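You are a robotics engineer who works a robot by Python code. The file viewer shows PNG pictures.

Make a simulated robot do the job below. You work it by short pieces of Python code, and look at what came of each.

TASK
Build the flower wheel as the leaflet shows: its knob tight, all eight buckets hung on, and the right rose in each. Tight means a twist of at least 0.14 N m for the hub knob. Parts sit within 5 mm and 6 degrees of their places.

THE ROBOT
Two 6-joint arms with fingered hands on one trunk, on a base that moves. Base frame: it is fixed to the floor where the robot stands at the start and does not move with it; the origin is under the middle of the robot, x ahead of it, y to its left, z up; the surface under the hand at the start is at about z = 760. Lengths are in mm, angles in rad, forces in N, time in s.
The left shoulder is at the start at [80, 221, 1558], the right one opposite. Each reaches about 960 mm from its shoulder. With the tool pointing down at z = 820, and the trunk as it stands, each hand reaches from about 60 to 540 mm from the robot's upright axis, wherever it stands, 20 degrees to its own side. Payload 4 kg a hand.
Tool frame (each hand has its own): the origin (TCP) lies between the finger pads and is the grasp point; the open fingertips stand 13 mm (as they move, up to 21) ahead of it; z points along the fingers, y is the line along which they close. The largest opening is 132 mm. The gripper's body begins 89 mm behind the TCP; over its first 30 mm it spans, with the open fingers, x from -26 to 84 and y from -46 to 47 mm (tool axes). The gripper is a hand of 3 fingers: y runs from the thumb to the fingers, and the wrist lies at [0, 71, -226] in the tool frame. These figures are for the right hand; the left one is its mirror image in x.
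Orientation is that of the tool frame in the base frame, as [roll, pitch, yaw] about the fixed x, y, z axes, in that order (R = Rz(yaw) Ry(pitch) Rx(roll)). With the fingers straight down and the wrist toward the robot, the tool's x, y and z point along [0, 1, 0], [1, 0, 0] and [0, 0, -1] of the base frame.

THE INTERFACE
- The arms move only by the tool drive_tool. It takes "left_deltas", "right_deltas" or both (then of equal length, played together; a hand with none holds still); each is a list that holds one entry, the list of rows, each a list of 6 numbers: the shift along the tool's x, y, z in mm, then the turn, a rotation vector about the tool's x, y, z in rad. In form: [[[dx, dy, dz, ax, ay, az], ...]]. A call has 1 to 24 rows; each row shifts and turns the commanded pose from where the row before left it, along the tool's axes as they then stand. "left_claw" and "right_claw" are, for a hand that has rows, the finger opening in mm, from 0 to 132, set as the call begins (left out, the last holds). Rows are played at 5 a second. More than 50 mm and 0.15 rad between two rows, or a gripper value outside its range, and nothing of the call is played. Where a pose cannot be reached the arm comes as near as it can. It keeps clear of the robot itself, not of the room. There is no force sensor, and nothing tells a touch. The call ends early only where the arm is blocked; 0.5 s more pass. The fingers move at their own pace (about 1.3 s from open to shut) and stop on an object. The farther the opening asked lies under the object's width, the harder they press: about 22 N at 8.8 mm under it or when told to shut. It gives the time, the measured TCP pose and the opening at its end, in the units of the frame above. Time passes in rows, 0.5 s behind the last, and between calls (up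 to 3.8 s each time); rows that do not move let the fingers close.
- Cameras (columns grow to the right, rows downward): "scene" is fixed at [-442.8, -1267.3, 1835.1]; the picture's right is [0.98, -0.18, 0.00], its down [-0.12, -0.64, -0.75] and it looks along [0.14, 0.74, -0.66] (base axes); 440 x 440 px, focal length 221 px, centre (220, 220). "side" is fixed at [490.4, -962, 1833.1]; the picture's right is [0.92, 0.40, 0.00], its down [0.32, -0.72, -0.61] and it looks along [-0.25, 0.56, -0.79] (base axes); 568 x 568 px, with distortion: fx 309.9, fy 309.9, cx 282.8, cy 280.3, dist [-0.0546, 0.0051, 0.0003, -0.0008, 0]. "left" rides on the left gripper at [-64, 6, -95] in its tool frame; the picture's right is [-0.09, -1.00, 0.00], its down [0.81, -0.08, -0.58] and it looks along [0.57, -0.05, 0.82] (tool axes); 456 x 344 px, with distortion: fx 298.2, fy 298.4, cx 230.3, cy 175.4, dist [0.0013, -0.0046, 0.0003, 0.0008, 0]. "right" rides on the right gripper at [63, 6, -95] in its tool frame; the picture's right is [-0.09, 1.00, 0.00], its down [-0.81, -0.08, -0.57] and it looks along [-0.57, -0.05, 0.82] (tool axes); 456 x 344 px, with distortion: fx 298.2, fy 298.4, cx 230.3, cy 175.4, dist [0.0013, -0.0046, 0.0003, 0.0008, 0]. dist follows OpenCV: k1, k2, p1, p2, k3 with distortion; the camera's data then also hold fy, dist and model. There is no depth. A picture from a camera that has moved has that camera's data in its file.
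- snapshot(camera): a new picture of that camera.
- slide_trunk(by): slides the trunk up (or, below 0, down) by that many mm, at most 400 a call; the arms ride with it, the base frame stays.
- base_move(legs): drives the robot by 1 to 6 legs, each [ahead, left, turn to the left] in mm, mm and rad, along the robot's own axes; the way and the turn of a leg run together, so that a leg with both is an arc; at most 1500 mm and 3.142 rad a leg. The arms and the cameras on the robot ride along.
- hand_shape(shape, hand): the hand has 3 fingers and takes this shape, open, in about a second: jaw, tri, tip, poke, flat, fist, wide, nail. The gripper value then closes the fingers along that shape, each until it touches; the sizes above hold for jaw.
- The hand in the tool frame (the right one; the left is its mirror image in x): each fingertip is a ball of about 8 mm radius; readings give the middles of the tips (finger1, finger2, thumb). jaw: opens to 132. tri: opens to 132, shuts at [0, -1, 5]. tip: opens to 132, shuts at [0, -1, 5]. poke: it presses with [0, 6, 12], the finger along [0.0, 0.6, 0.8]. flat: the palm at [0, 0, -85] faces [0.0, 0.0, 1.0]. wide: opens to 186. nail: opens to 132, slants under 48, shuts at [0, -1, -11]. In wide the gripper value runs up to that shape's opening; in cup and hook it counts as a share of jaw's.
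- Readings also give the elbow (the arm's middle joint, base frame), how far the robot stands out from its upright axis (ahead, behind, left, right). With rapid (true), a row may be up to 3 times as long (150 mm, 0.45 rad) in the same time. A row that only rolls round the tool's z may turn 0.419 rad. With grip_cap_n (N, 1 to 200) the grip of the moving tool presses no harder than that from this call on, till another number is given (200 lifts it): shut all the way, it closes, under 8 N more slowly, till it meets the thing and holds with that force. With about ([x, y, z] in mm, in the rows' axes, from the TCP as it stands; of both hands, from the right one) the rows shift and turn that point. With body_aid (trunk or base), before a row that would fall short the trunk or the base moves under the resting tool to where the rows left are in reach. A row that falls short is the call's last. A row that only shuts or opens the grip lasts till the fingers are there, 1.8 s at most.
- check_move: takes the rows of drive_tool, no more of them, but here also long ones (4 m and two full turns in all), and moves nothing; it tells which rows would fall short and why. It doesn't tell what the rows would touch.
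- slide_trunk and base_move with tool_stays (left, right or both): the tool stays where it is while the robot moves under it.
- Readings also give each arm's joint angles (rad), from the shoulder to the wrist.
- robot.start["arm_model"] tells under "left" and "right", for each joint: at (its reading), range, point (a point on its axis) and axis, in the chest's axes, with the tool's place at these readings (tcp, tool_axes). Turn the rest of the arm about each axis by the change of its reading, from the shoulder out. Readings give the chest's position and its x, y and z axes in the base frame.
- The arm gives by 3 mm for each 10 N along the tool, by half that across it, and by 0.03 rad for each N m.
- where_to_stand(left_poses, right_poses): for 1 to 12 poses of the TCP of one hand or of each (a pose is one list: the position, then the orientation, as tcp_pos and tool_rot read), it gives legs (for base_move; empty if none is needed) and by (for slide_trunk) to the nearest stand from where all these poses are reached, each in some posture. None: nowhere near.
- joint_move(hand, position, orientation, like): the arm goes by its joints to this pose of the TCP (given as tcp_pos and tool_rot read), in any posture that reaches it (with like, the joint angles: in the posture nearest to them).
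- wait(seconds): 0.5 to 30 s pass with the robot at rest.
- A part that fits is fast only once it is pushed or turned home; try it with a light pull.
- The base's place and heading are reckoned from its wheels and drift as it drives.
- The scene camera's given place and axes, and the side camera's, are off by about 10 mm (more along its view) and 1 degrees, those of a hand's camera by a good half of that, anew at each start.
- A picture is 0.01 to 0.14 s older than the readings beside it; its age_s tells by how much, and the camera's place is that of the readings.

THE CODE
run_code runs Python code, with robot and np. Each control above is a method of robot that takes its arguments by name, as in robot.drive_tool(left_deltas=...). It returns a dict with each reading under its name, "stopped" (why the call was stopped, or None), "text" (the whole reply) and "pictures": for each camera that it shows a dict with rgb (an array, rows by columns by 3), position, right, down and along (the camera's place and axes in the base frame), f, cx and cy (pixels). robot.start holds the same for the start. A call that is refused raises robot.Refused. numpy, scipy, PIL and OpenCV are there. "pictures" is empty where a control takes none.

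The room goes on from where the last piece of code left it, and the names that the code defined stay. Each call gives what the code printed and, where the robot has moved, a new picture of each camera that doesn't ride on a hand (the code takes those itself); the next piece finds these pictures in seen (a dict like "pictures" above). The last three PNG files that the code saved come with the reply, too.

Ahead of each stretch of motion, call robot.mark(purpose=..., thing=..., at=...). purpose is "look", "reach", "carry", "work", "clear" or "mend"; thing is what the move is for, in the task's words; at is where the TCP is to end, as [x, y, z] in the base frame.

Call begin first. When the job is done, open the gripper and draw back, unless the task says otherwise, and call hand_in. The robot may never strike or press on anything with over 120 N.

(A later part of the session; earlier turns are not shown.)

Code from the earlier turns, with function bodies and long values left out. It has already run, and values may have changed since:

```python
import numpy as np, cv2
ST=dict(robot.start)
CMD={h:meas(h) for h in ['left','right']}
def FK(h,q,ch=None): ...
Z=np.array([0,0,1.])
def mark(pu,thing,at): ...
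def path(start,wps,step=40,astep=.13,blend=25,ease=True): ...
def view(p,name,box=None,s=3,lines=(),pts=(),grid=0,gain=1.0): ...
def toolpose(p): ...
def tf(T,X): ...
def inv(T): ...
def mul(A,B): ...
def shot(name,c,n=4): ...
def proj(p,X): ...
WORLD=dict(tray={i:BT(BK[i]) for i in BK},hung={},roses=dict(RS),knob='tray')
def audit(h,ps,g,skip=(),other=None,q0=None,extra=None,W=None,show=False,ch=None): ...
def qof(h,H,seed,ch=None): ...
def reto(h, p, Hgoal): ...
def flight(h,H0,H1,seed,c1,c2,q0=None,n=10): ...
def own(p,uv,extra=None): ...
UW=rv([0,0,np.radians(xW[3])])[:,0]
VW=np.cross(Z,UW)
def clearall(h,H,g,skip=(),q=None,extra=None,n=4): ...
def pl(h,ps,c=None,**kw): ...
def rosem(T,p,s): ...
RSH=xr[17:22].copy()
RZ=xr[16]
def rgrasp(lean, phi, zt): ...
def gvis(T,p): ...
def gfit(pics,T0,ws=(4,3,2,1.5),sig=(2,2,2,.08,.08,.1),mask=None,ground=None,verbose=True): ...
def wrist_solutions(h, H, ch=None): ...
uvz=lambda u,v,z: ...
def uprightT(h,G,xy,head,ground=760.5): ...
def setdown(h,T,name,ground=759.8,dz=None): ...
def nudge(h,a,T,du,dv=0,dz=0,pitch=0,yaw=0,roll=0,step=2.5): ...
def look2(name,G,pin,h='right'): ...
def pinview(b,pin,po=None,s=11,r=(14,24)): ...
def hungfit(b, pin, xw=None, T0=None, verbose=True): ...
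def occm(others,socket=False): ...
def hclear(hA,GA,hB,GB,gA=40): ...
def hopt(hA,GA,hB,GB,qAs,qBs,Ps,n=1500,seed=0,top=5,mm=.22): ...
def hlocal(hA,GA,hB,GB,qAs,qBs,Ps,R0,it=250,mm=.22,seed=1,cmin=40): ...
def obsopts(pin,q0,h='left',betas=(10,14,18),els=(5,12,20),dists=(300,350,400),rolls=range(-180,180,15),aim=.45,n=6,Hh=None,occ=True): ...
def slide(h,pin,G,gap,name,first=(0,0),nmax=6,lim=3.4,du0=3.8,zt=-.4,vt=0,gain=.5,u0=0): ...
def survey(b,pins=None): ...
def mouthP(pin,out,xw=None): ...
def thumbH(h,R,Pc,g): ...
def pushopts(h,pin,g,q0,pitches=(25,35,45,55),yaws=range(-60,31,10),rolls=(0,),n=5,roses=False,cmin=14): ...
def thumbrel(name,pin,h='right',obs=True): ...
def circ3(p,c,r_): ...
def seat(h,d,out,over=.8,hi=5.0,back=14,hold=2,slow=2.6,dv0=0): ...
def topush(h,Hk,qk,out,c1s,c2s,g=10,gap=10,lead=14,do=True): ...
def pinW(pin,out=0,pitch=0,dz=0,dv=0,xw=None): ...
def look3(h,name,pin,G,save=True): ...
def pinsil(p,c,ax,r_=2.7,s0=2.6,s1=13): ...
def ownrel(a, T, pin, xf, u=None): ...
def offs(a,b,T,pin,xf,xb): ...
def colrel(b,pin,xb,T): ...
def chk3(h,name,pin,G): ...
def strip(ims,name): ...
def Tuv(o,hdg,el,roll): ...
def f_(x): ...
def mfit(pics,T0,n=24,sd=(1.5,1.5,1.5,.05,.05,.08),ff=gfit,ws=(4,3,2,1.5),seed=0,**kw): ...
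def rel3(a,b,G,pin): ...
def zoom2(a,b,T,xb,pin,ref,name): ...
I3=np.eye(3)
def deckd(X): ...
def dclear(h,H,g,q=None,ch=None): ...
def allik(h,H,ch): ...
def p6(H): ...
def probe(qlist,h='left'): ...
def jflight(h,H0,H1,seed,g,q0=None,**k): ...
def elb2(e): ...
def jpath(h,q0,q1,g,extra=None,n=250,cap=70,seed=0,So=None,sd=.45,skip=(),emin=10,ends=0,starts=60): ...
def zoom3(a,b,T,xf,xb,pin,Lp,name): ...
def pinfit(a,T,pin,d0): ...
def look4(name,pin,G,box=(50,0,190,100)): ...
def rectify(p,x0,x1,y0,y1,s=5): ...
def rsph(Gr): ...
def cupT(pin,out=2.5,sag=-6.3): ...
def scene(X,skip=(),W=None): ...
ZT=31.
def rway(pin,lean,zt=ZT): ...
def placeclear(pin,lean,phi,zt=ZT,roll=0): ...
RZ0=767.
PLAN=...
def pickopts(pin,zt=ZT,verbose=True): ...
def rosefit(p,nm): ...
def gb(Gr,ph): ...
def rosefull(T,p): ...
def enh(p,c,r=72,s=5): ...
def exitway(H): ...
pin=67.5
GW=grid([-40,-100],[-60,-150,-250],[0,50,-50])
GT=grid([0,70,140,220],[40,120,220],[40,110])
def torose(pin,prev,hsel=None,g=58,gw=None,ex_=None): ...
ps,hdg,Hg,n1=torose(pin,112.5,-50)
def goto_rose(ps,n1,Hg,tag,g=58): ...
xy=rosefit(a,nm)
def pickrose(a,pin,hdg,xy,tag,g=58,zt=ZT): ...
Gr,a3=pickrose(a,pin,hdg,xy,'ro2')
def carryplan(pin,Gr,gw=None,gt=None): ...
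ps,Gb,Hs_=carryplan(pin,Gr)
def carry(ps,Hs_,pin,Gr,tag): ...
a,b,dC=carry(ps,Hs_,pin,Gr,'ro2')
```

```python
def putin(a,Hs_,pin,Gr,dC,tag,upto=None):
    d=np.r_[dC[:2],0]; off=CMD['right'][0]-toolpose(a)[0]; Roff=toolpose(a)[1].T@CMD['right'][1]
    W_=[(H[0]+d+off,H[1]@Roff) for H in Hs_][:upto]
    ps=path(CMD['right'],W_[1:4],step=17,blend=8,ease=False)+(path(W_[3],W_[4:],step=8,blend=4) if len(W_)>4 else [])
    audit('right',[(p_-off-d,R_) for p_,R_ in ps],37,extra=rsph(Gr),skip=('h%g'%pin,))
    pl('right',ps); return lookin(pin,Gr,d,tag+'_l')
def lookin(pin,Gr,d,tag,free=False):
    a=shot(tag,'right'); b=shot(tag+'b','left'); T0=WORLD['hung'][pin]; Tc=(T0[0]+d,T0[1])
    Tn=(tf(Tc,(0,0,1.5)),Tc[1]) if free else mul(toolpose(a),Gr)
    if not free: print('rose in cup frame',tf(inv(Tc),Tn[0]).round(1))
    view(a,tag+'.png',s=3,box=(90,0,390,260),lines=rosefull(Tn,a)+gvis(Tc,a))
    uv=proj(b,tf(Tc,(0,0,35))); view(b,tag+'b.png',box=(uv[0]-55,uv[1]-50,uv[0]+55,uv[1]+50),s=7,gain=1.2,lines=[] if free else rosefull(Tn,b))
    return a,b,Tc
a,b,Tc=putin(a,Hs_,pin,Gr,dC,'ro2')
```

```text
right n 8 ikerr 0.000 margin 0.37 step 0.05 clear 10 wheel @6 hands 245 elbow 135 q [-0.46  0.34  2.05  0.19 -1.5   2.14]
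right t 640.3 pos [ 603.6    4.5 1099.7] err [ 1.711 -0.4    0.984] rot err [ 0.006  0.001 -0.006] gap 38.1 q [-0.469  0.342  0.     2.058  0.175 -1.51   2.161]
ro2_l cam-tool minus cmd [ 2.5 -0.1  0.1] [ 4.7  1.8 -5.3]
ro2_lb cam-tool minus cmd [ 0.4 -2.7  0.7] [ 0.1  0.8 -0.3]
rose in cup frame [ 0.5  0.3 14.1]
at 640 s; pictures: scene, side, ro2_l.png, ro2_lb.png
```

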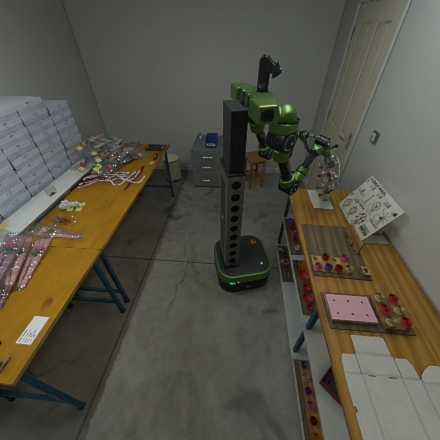

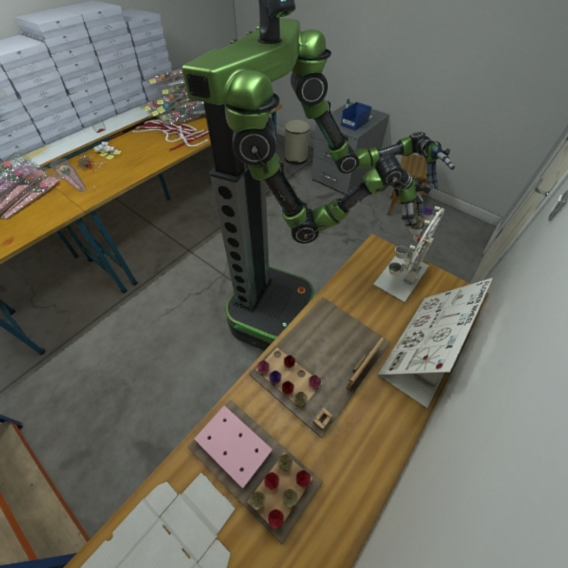

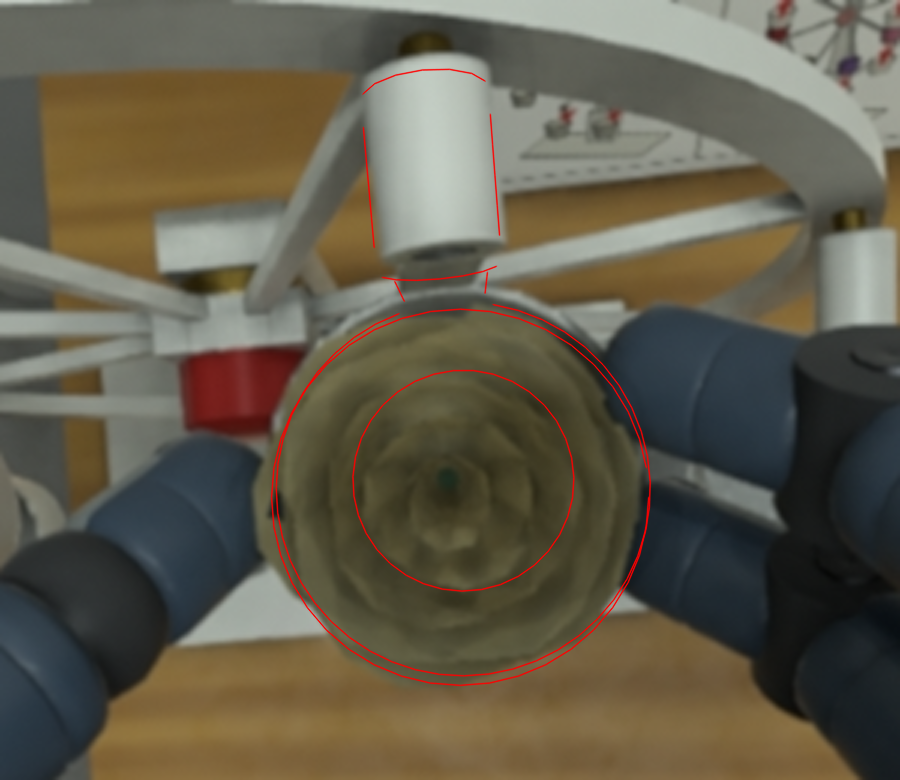

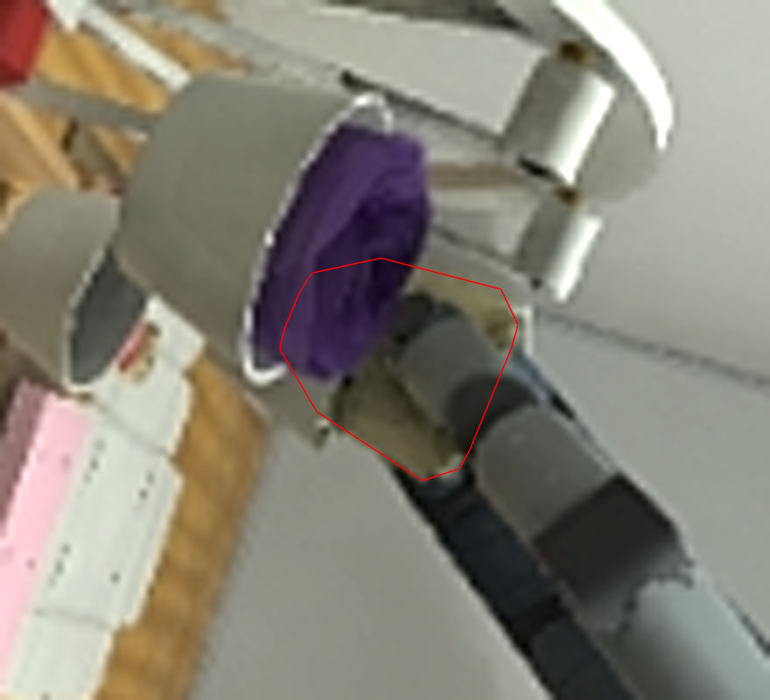

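```python
def letgo(pin,Gr,Tc,tag,du=0,dv=0,dz=0):
    if du or dv or dz: pl('right',[(CMD['right'][0]+uvz(du,dv,dz),CMD['right'][1])],quiet=True)
    mark('clear','rose',exitway(CMD['right'])[-1][0]); pl('right',[CMD['right']],52)
    if pin not in WORLD['in']: WORLD['in'].append(pin)
    return lookin(pin,Gr,Tc[0]-WORLD['hung'][pin][0],tag+'_n',free=True)
a,b,Tc=letgo(pin,Gr,(Tc[0]+UW*2,Tc[1]),'ro2',1,-1,-2)
```

```text
right t 642.1 pos [ 602.4    3.1 1097.8] err [-0.184 -0.568  1.084] rot err [ 0.006  0.001 -0.006] gap 52.0 q [-0.468  0.337  0.     2.061  0.176 -1.508  2.159]
ro2_n cam-tool minus cmd [ 0.2 -1.2  0.9] [ 4.   1.  -4.4]
ro2_nb cam-tool minus cmd [ 0.4 -2.7  0.7] [ 0.1  0.9 -0.3]
at 642 s; pictures: scene, side, ro2_n.png, ro2_nb.png
```

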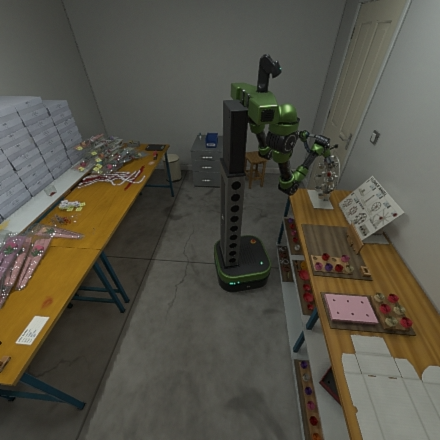

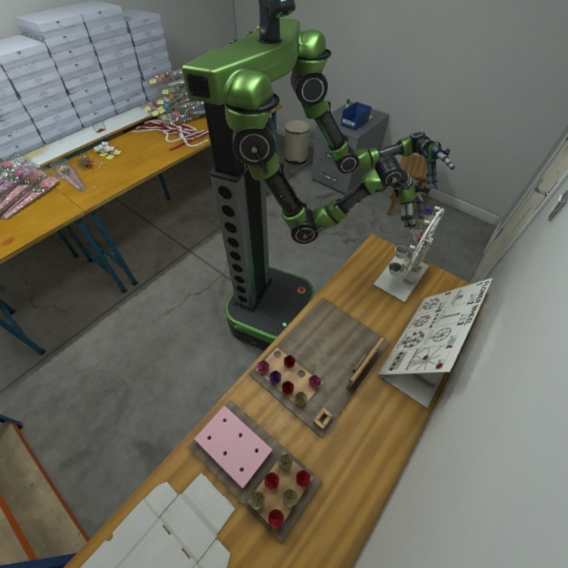

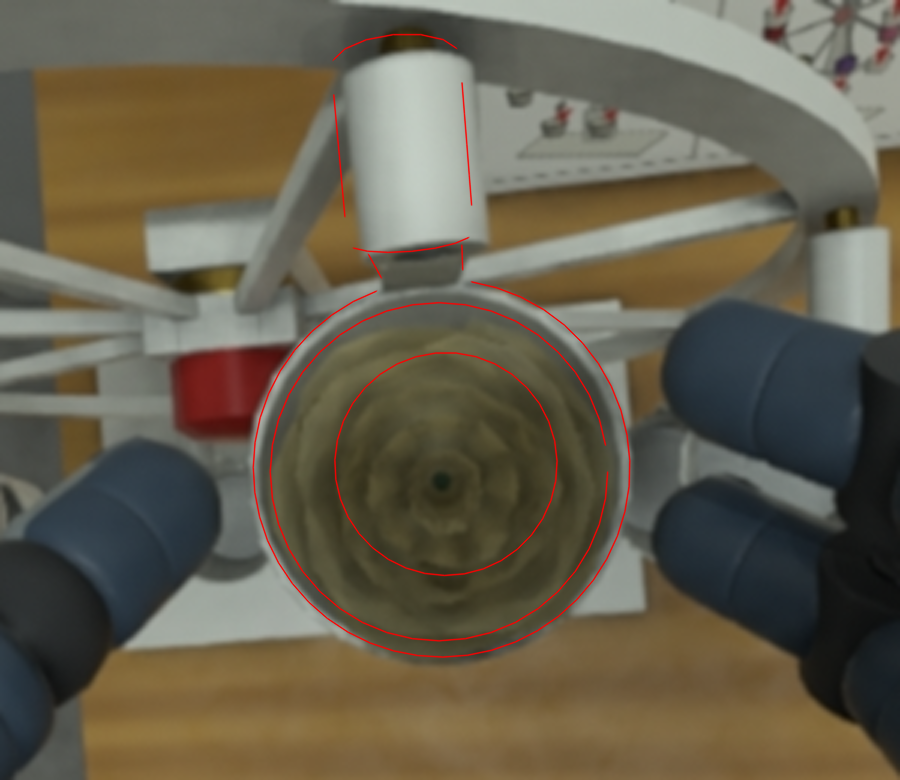

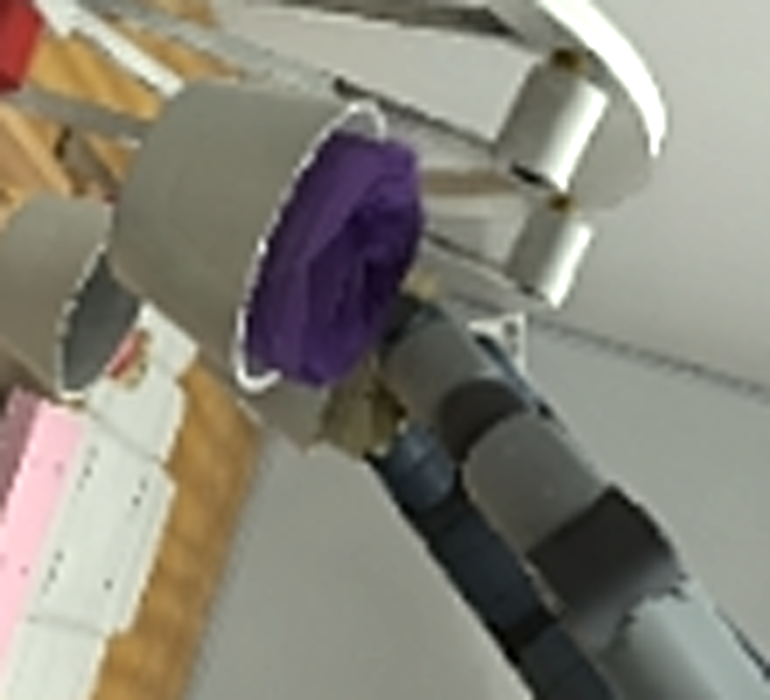

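```python
prev=pin; pin=22.5; nm,lean,ph=PLAN[pin]
ps,hdg,Hg,n1=torose(pin,prev)
Q=audit('right',ps[:6],52,show=True)
```

```text
red1 1.72 (-90, 28.8) [ 0.83 -0.25  1.84  0.31 -0.78  1.98] -> [-0.2   0.13  2.09  0.59 -1.53  1.64]
red1 1.78 (-80, 24.8) [ 0.92 -0.25  1.84  0.53 -0.88  1.66] -> [-0.2   0.13  2.09  0.59 -1.53  1.64]
red1 1.84 (-100, 32.7) [ 0.76 -0.23  1.82  0.04 -0.74  2.34] -> [-0.2   0.13  2.09  0.59 -1.53  1.64]
[(array([ -40., -150.,  -50.]), array([140., 120.,  40.]), np.float64(41.1), 649, np.float64(0.16), 21), (array([ -40., -150.,    0.]), array([140., 220.,  40.]), np.float64(41.8), 649, np.float64(0.14), 21)]
right n 4 ikerr 0.000 margin 0.37 step 0.04 clear 34 h112.5 @0 hands 242 elbow 130 q [-0.57  0.27  2.2   0.1  -1.57  2.23]
right n 16 ikerr 0.000 margin 0.16 step 0.11 clear 36 red1 @15 hands 274 elbow 7 q [ 0.76 -0.31  2.02  0.21 -0.88  2.12]
elb2 21
0 [ 589.    7. 1103.] [-0.49  0.33  2.09  0.17 -1.53  2.17] 12 r67.5 242 150
1 [ 575.   11. 1106.] [-0.51  0.31  2.13  0.15 -1.54  2.19] 19 r67.5 244 144
2 [ 561.   15. 1108.] [-0.54  0.29  2.16  0.13 -1.56  2.21] 28 r67.5 247 137
3 [ 546.   19. 1109.] [-0.57  0.27  2.2   0.1  -1.57  2.23] 39 r67.5 250 130
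4 [ 535.   -3. 1100.] [-0.54  0.2   2.26  0.11 -1.54  2.22] 37 h67.5 275 120
5 [ 521.  -40. 1085.] [-0.48  0.09  2.33  0.12 -1.49  2.21] 38 h67.5 315 106
right n 6 ikerr 0.000 margin 0.23 step 0.11 clear 12 r67.5 @0 hands 242 elbow 106 q [-0.48  0.09  2.33  0.12 -1.49  2.21]
at 642 s; pictures: none, as the robot has not moved
```

```python
def arrive(ps,n1,Hg,tag,nm,g=58):
    a,b=goto_rose(ps,n1,Hg,tag,g); xw,L_=survey(b); xy=rosefit(a,nm)
    view(a,tag+'_a.png',s=2,lines=rosem((np.r_[xy,RZ],I3),a,RSH)); view(b,tag+'_b.png',s=4,box=(70,100,340,260),gain=1.2); return a,b,xy
a,b,xy=arrive(ps,n1,Hg,'ro3',nm)
```

```text
right t 647.7 pos [ 340.3 -517.3  851.6] err [-2.786  2.187  2.599] rot err [ 0.002  0.001 -0.004] gap 57.5 q [ 0.761 -0.321  0.     2.046  0.202 -0.892  2.124]
ro3_a cam-tool minus cmd [-2.   2.3  1.4] [ 1.5  2.  -3. ]
ro3_b cam-tool minus cmd [ 0.9 -3.7  0.1] [ 2.   2.7 -2.2]
wheel [-0.69 -0.36 -0.43 -0.15  0.27 -0.59]
112.5 out 3.4 sag -8.8 swing -1.3 yaw -0.2 dz 0.6 sd [0.26 0.41 0.65 1.3  0.23] 101
67.5 out 1.9 sag -9.6 swing 0.4 yaw 0.0 dz 1.3 sd [0.36 0.51 0.76 1.37 0.28] 77
337.5 out 4.2 sag -6.7 swing 2.3 yaw 0.9 dz 0.7 sd [0.4  0.62 0.93 1.3  0.38] 91
292.5 out 2.7 sag -6.6 swing -0.6 yaw 0.8 dz 0.9 sd [0.41 0.67 0.67 1.06 0.43] 104
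22.5 out 2.0 sag -6.2 swing -1.6 yaw -0.6 dz 0.1 sd [0.61 0.67 0.69 1.4  0.5 ] 65
247.5 out 1.5 sag -6.3 swing 0.5 yaw -0.1 dz 0.4 sd [0.47 0.75 0.93 1.2  0.45] 48
202.5 out 2.1 sag -8.0 swing -2.3 yaw 2.1 dz 0.4 sd [0.23 0.38 0.46 0.67 0.34] 112
157.5 out 0.7 sag -5.4 swing 0.8 yaw 0.4 dz 0.4 sd [0.27 0.39 0.42 0.94 0.34] 105
red1 shift [0.9 1.7] dr -0.2 [0.11 0.1  0.07] 39
at 648 s; pictures: scene, side, ro3_a.png, ro3_b.png
```

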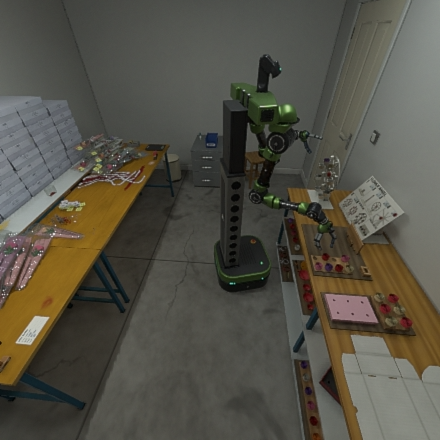

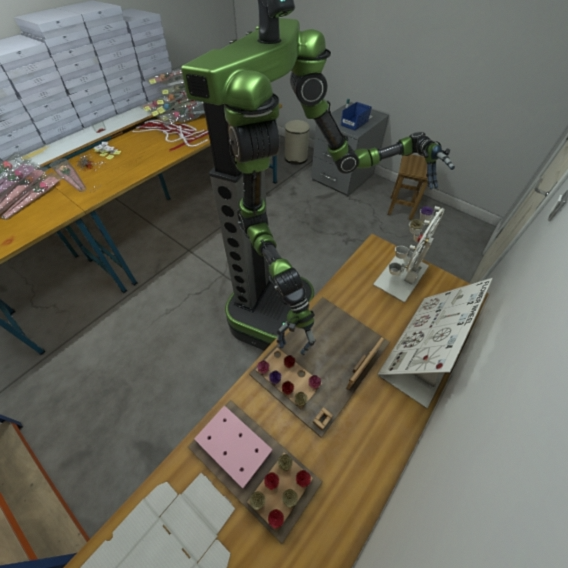

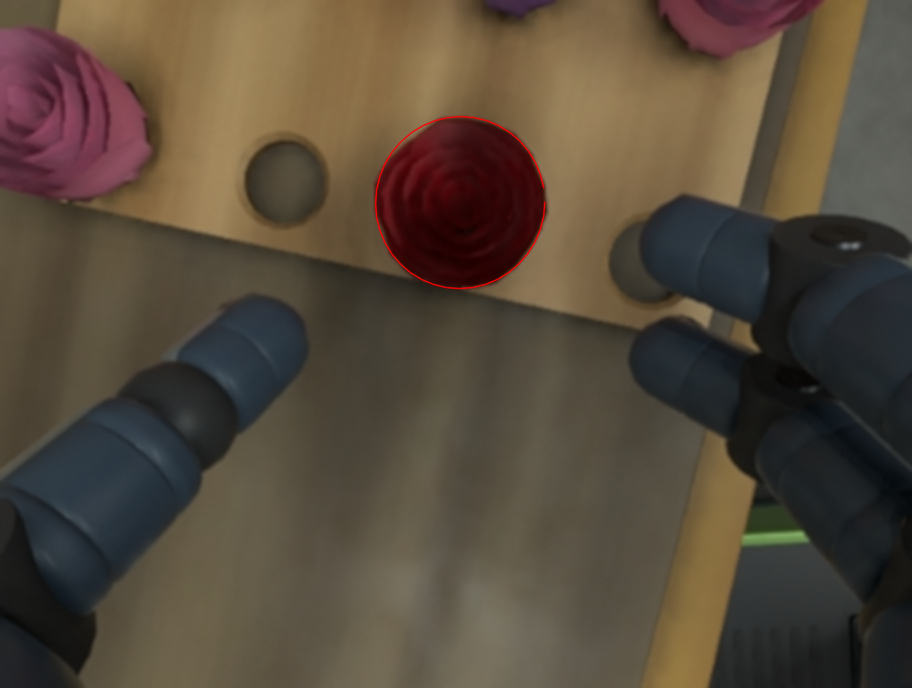

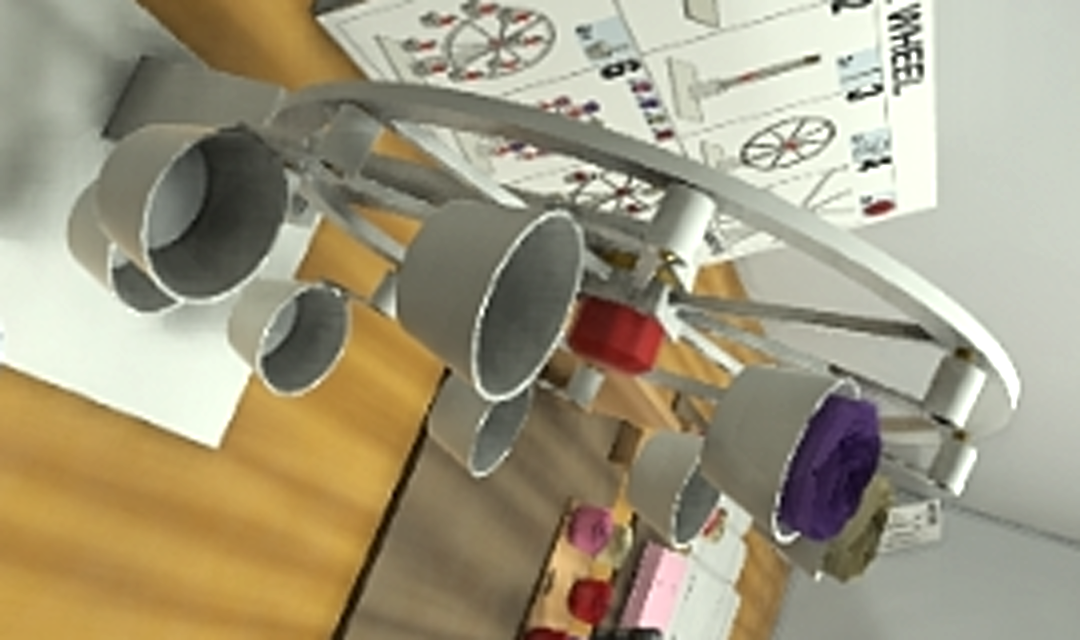

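```python
Gr,a3=pickrose(a,pin,hdg,xy,'ro3')
ps,Gb,Hs_=carryplan(pin,Gr)
```

```text
clear 15.3
ro3_c cam-tool minus cmd [-0.  -1.1  1.9] [ 3.9  2.  -2.5]
red1 shift [1.7 0.7] dr 0.2 [0.1  0.09 0.07] 33
left to go [-1.2  2.4 -0.5]
right t 650.4 pos [ 344.3 -545.8  801.7] err [-0.973  1.198  1.51 ] rot err [ 0.004  0.005 -0.007] gap 38.5 q [ 0.831 -0.257  0.     1.85   0.298 -0.782  1.99 ]
ro3_d cam-tool minus cmd [-1.4 -1.1  1.3] [ 3.1  6.1 -5.5]
red1 shift [0.7 0.7] dr 0.5 [0.17 0.11 0.1 ] 18
rose in tool [-16.6   0.9  30.2] plan [-16.    1.   31.1]
[(array([140., 220., 110.]), array([ -40., -150.,  -50.]), np.float64(64.2), 580, np.float64(0.15), 29), (array([140., 220., 110.]), array([-40., -60., -50.]), np.float64(58.5), 580, np.float64(0.18), 27)]
right n 14 ikerr 0.000 margin 0.16 step 0.10 clear 42 h22.5 @13 hands 352 elbow 22 q [-0.31  0.01  2.31  0.52 -1.58  1.76]
elb2 29
at 650 s; pictures: scene, side, ro3_d.png
```

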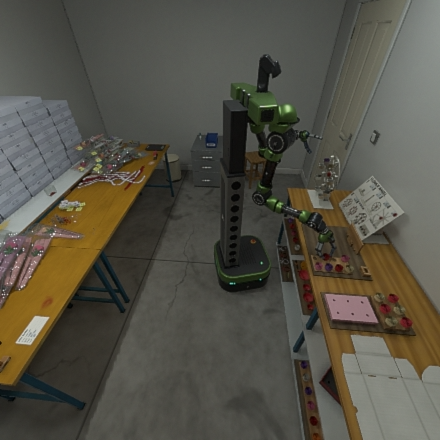

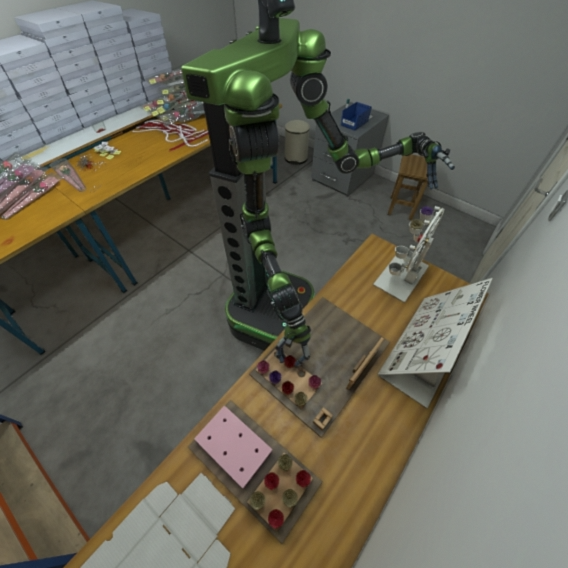

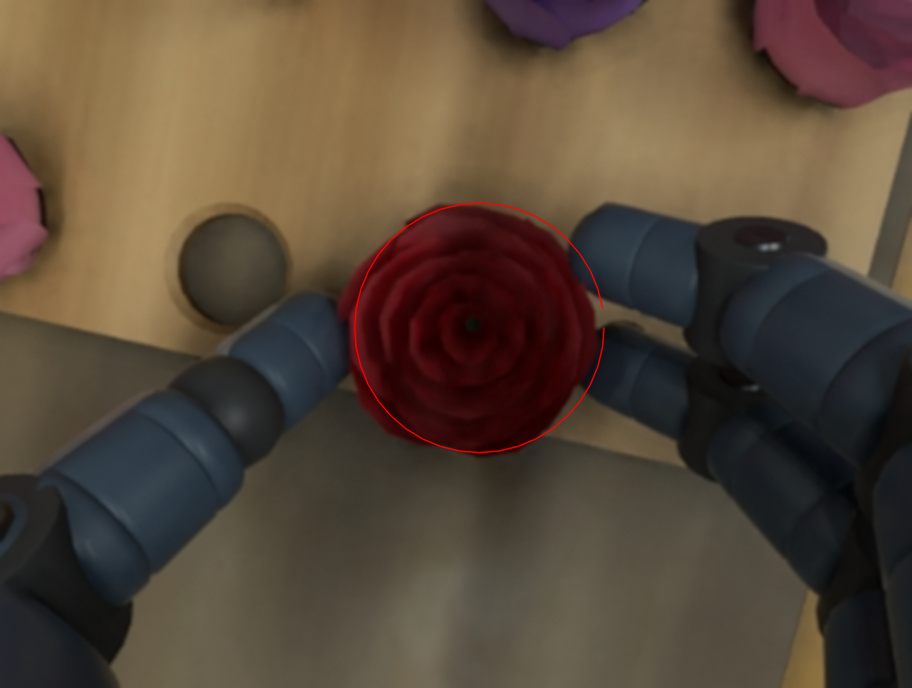

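```python
def shiftG(Gr,dy=-1.4): return (Gr[0]+np.array([0,dy,0]),Gr[1])
Gr=shiftG(Gr); Gb=gb(Gr,ph); Hs_=[mul(T_,Gb) for T_ in rway(pin,lean)]
a,b,dC=carry(ps,Hs_,pin,Gr,'ro3')
```

```text
right t 654.4 pos [ 514.   -46.6 1051.6] err [2.89  0.545 2.36 ] rot err [ 0.002 -0.001 -0.003] gap 38.5 q [-0.318  0.021  0.     2.321  0.513 -1.588  1.772]
ro3_f cam-tool minus cmd [3.2 0.1 1.3] [ 2.7 -2.6 -2.1]
ro3_g cam-tool minus cmd [ 0.5 -3.5  0.1] [ 1.6  2.4 -2.2]
fit [-1.688 -0.875  1.057 -0.082 -0.078 -0.   ] 
 sd [0.337 0.148 0.728 0.006 0.006 0.029] [('ro3_f', 51, 0.2)]
cup rim by right cam [-2.2 -0.4  0.9]
at 654 s; pictures: scene, side, ro3_f.png, ro3_g.png
```

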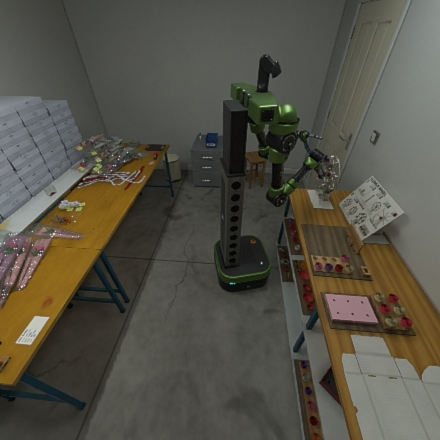

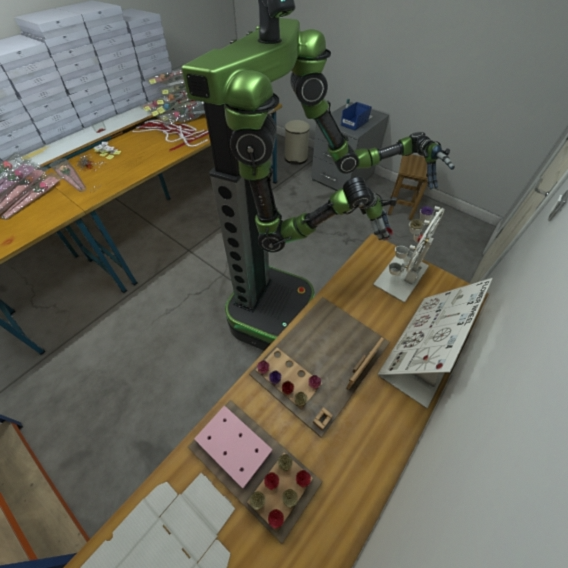

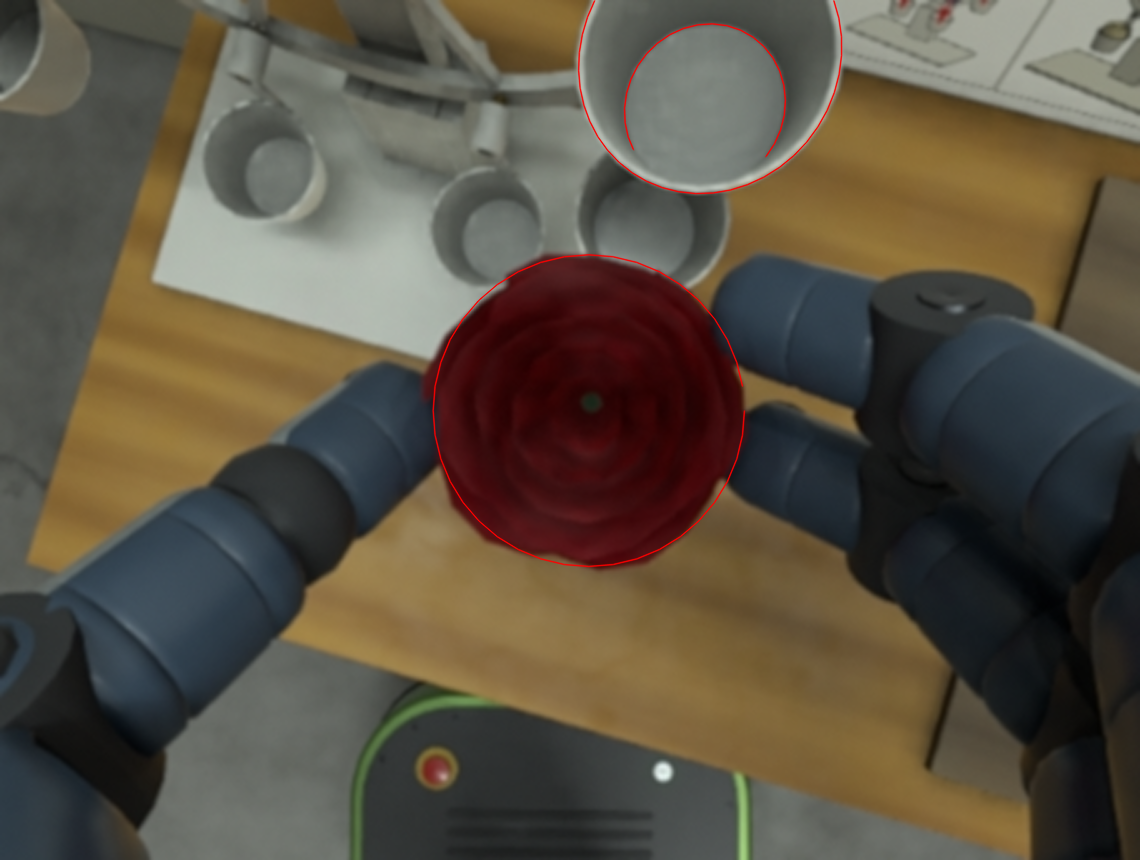

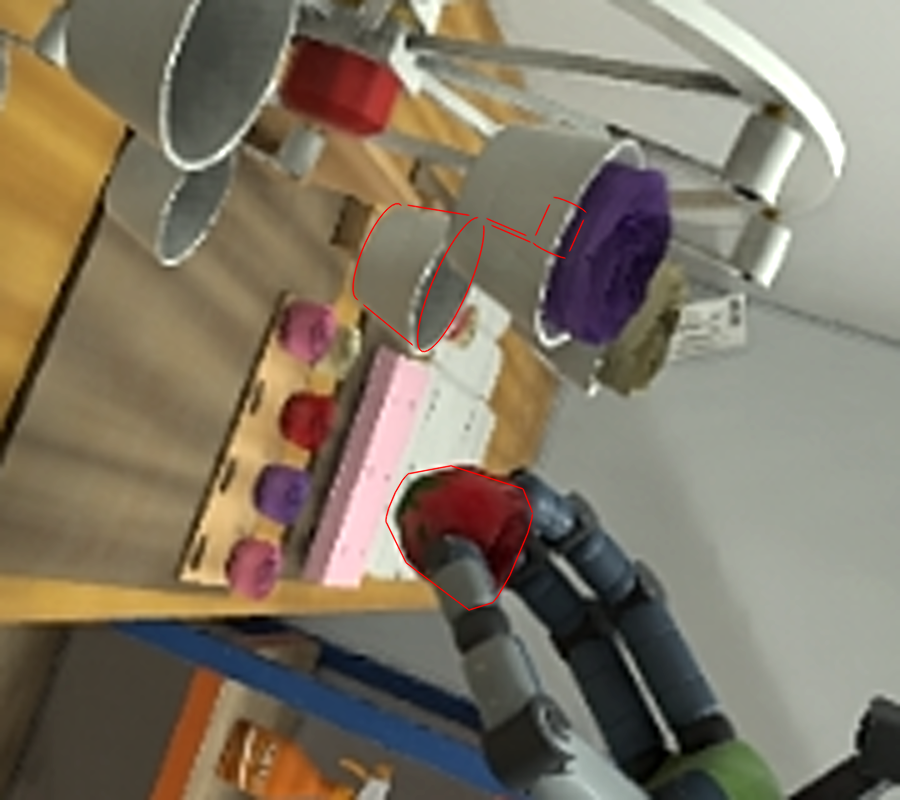

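```python
Hs_[-1]=(Hs_[-1][0]-Z*1.5+UW*1.0,Hs_[-1][1])
print([clearall('right',H,38,skip=('h22.5',),n=2) for H in Hs_[-3:]])
a,b,Tc=putin(a,Hs_,pin,Gr,dC+UW*1.0,'ro3')
```

```text
[[('wheel', 20.2, [12.0, 27.0, 4.0]), ('h67.5', 21.2, [0.0, -39.0, -17.0])], [('wheel', 15.1, [12.0, 27.0, 4.0]), ('h67.5', 19.4, [0.0, -39.0, -17.0])], [('wheel', 15.0, [12.0, 27.0, 4.0]), ('h67.5', 19.7, [0.0, -39.0, -17.0])]]
right n 8 ikerr 0.000 margin 0.30 step 0.06 clear 11 wheel @6 hands 340 elbow 110 q [-0.19  0.14  2.08  0.6  -1.54  1.63]
right t 656.5 pos [ 582.   -69.2 1026. ] err [0.86  0.234 0.103] rot err [ 0.006 -0.    -0.003] gap 38.5 q [-0.206  0.124  0.     2.11   0.59  -1.543  1.644]
ro3_l cam-tool minus cmd [ 0.4 -0.7  0.9] [ 3.8 -0.  -1.8]
ro3_lb cam-tool minus cmd [ 0.9 -3.4 -0.1] [ 1.5  2.7 -2.3]
rose in cup frame [-3.3 -1.6 12.5]
at 657 s; pictures: scene, side, ro3_l.png, ro3_lb.png
```

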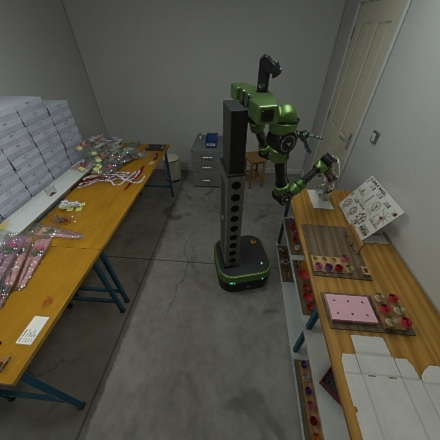

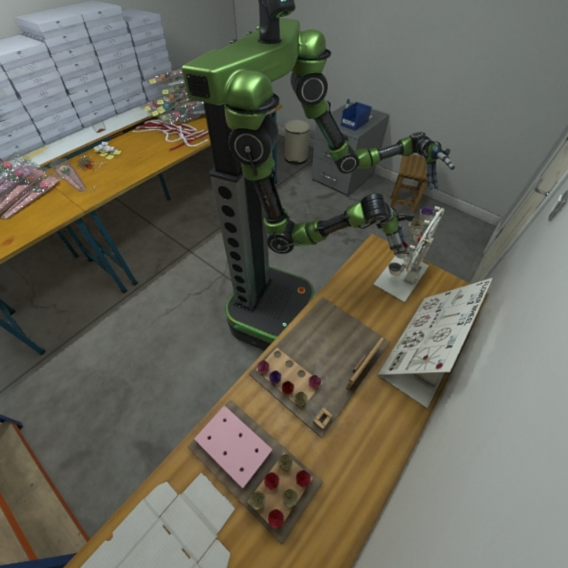

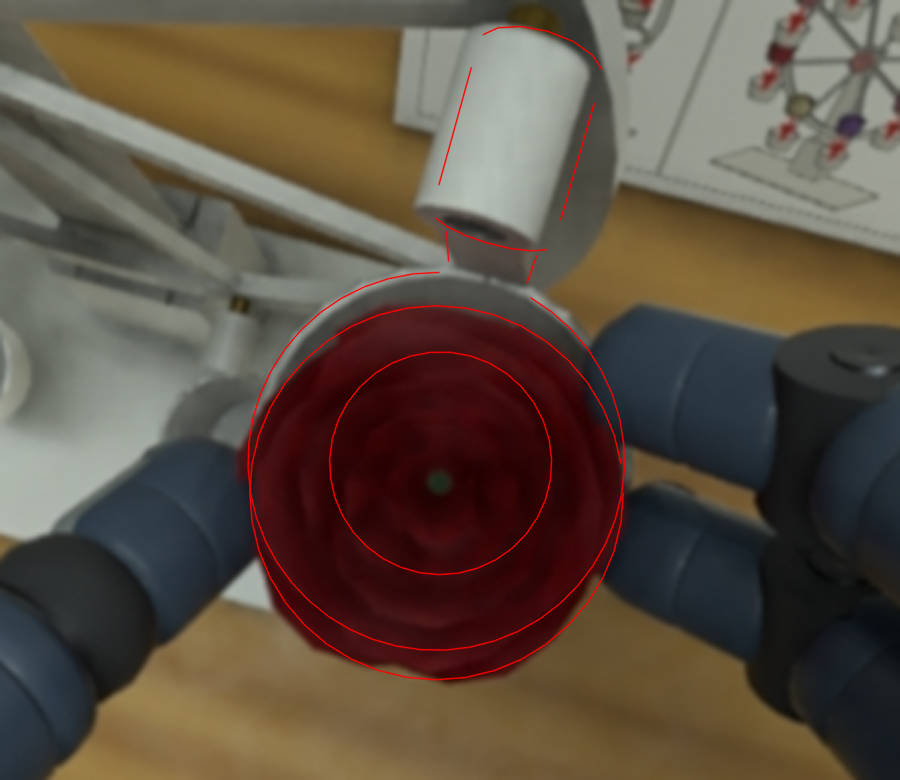

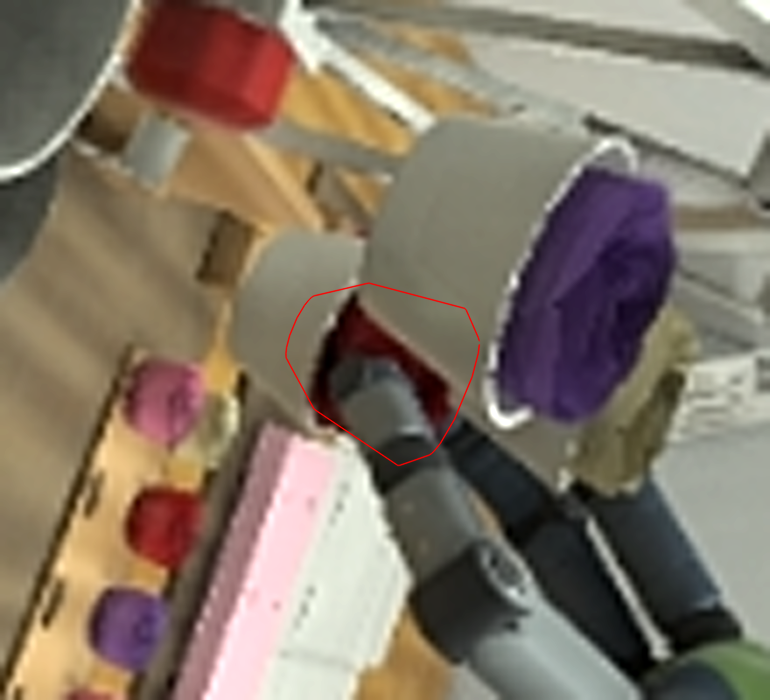

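```python
a,b,Tc=letgo(pin,Gr,Tc,'ro3',3.6,1.0,0)
```

```text
right t 658.6 pos [ 584.6  -68.6 1025.5] err [-0.276  0.837 -0.397] rot err [ 0.006 -0.    -0.003] gap 51.5 q [-0.204  0.131  0.     2.098  0.59  -1.539  1.642]
ro3_n cam-tool minus cmd [ 0.2  0.3 -0.8] [ 6.7  0.2 -1.6]
ro3_nb cam-tool minus cmd [ 1.  -3.4 -0.1] [ 1.5  2.7 -2.3]
at 659 s; pictures: scene, side, ro3_n.png, ro3_nb.png
```

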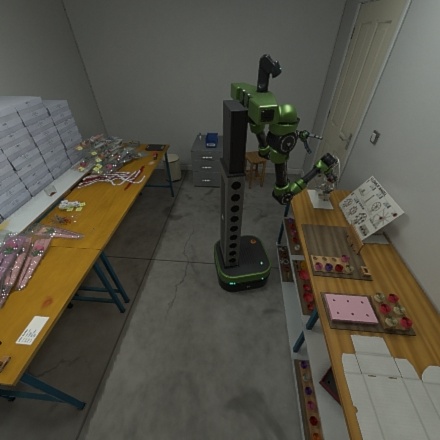

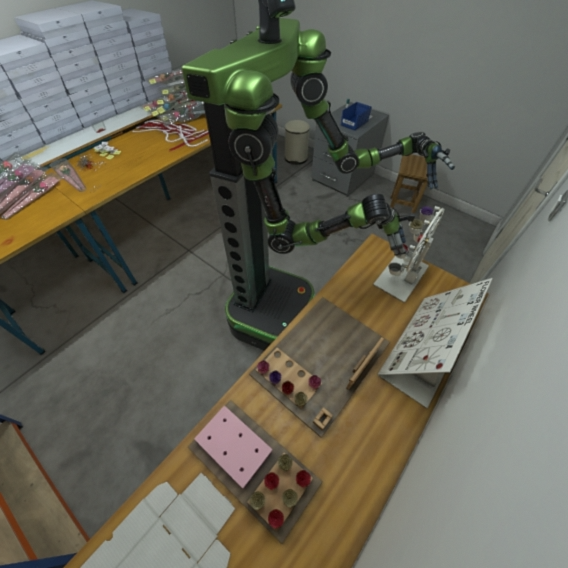

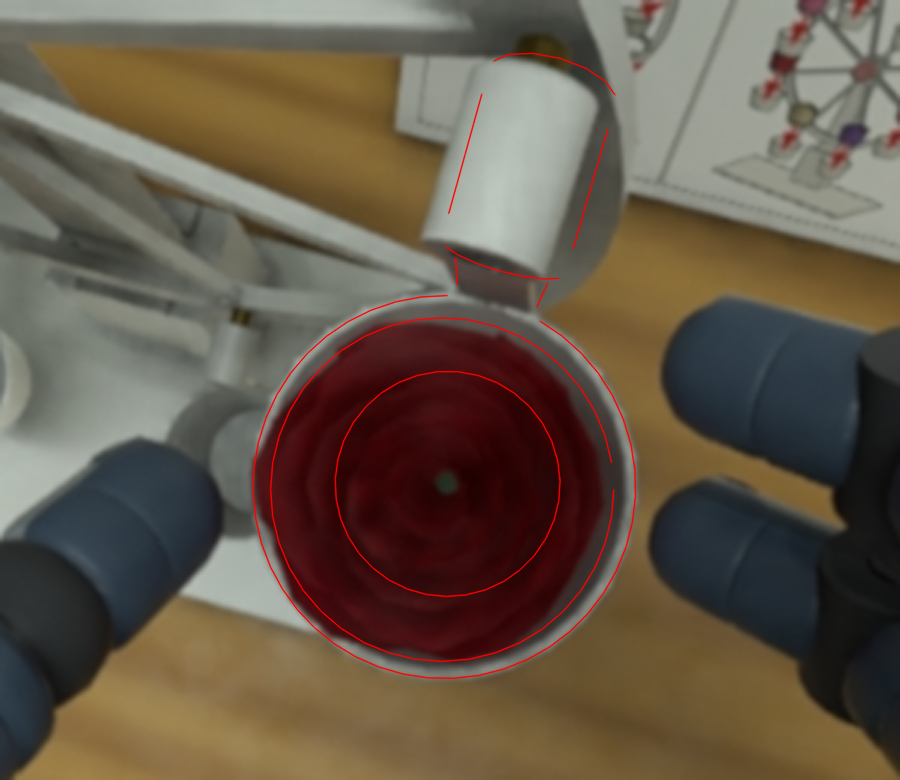

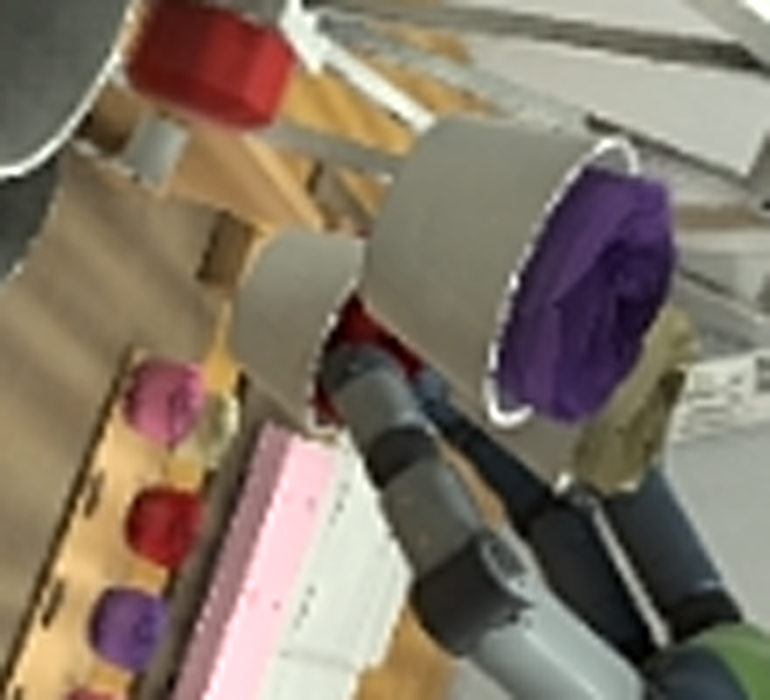

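```python
prev=pin; pin=157.5; nm,lean,ph=PLAN[pin]
ps,hdg,Hg,n1=torose(pin,prev)
Q=audit('right',ps[:6],52,show=True)
```

```text
pink1 2.09 (-90, 29.7) [ 0.63 -0.02  1.57 -0.01 -0.61  2.26] -> [-0.81  0.59  1.32 -0.57 -1.05  2.82]
pink1 2.14 (-100, 33.8) [ 0.57  0.02  1.52 -0.33 -0.65  2.66] -> [-0.81  0.59  1.32 -0.57 -1.05  2.82]
pink1 2.23 (-80, 26.2) [ 0.7  -0.05  1.59  0.31 -0.65  1.85] -> [-0.81  0.59  1.32 -0.57 -1.05  2.82]
[(array([ -40., -150.,  -50.]), array([ -0., 120.,  40.]), np.float64(48.2), 536, np.float64(0.19), 41), (array([-40., -60.,   0.]), array([ -0., 120.,  40.]), np.float64(47.0), 536, np.float64(0.19), 43)]
right n 4 ikerr 0.000 margin 0.30 step 0.04 clear 27 h67.5 @0 hands 342 elbow 106 q [-0.27  0.03  2.26  0.55 -1.57  1.72]
right n 14 ikerr 0.000 margin 0.21 step 0.10 clear 35 pink1 @13 hands 370 elbow 38 q [ 0.55 -0.08  1.75 -0.11 -0.75  2.37]
elb2 41
0 [ 571.  -67. 1032.] [-0.21  0.11  2.14  0.59 -1.56  1.66] 11 h22.5 342 128
1 [ 557.  -64. 1035.] [-0.23  0.09  2.18  0.57 -1.57  1.68] 16 r22.5 344 121
2 [ 542.  -60. 1037.] [-0.25  0.06  2.22  0.56 -1.57  1.7 ] 22 r22.5 347 114
3 [ 528.  -56. 1038.] [-0.27  0.03  2.26  0.55 -1.57  1.72] 32 r22.5 351 106
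4 [ 517.  -77. 1030.] [-0.25 -0.03  2.3   0.51 -1.53  1.75] 44 h22.5 371 96
5 [ 503. -112. 1017.] [-0.2  -0.11  2.34  0.46 -1.46  1.8 ] 45 h22.5 405 82
right n 6 ikerr 0.000 margin 0.22 step 0.08 clear 11 h22.5 @0 hands 342 elbow 82 q [-0.2  -0.11  2.34  0.46 -1.46  1.8 ]
at 659 s; pictures: none, as the robot has not moved
```

```python
a,b,xy=arrive(ps,n1,Hg,'ro4',nm)
```

```text
right t 663.2 pos [ 449.  -548.6  845.7] err [-1.632 -2.89   1.46 ] rot err [ 0.01   0.001 -0.002] gap 57.2 q [ 0.562 -0.084  0.     1.768 -0.093 -0.761  2.365]
ro4_a cam-tool minus cmd [-0.4 -4.6 -0.2] [ 8.8  2.3 -1.2]
ro4_b cam-tool minus cmd [ 0.9 -4.   0.2] [ 2.1  2.7 -2.3]
wheel [-0.69 -0.32 -0.37 -0.12  0.27 -0.63]
112.5 out 3.7 sag -8.7 swing -1.4 yaw -0.8 dz 0.6 sd [0.23 0.37 0.61 1.19 0.21] 101
67.5 out 2.0 sag -9.0 swing 0.6 yaw -0.2 dz 1.3 sd [0.32 0.49 0.75 1.36 0.27] 82
337.5 out 4.0 sag -6.4 swing 2.7 yaw 0.5 dz 0.8 sd [0.41 0.61 0.79 1.32 0.38] 91
292.5 out 3.2 sag -7.0 swing -1.0 yaw 0.8 dz 0.8 sd [0.42 0.65 0.66 1.07 0.43] 104
22.5 out 2.8 sag -6.2 swing -1.0 yaw -0.7 dz 0.1 sd [0.67 0.75 1.05 1.42 0.52] 57
247.5 out 1.5 sag -5.9 swing 0.7 yaw -0.2 dz 0.4 sd [0.45 0.7  0.87 1.16 0.44] 47
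202.5 out 2.1 sag -8.2 swing -2.5 yaw 2.0 dz 0.5 sd [0.22 0.38 0.49 0.68 0.34] 112
157.5 out -0.1 sag -4.9 swing 1.1 yaw -0.1 dz 0.0 sd [0.23 0.38 0.46 0.89 0.28] 108
pink1 shift [ 0.6 -0.1] dr -0.7 [0.11 0.12 0.08] 37
at 663 s; pictures: scene, side, ro4_a.png, ro4_b.png
```

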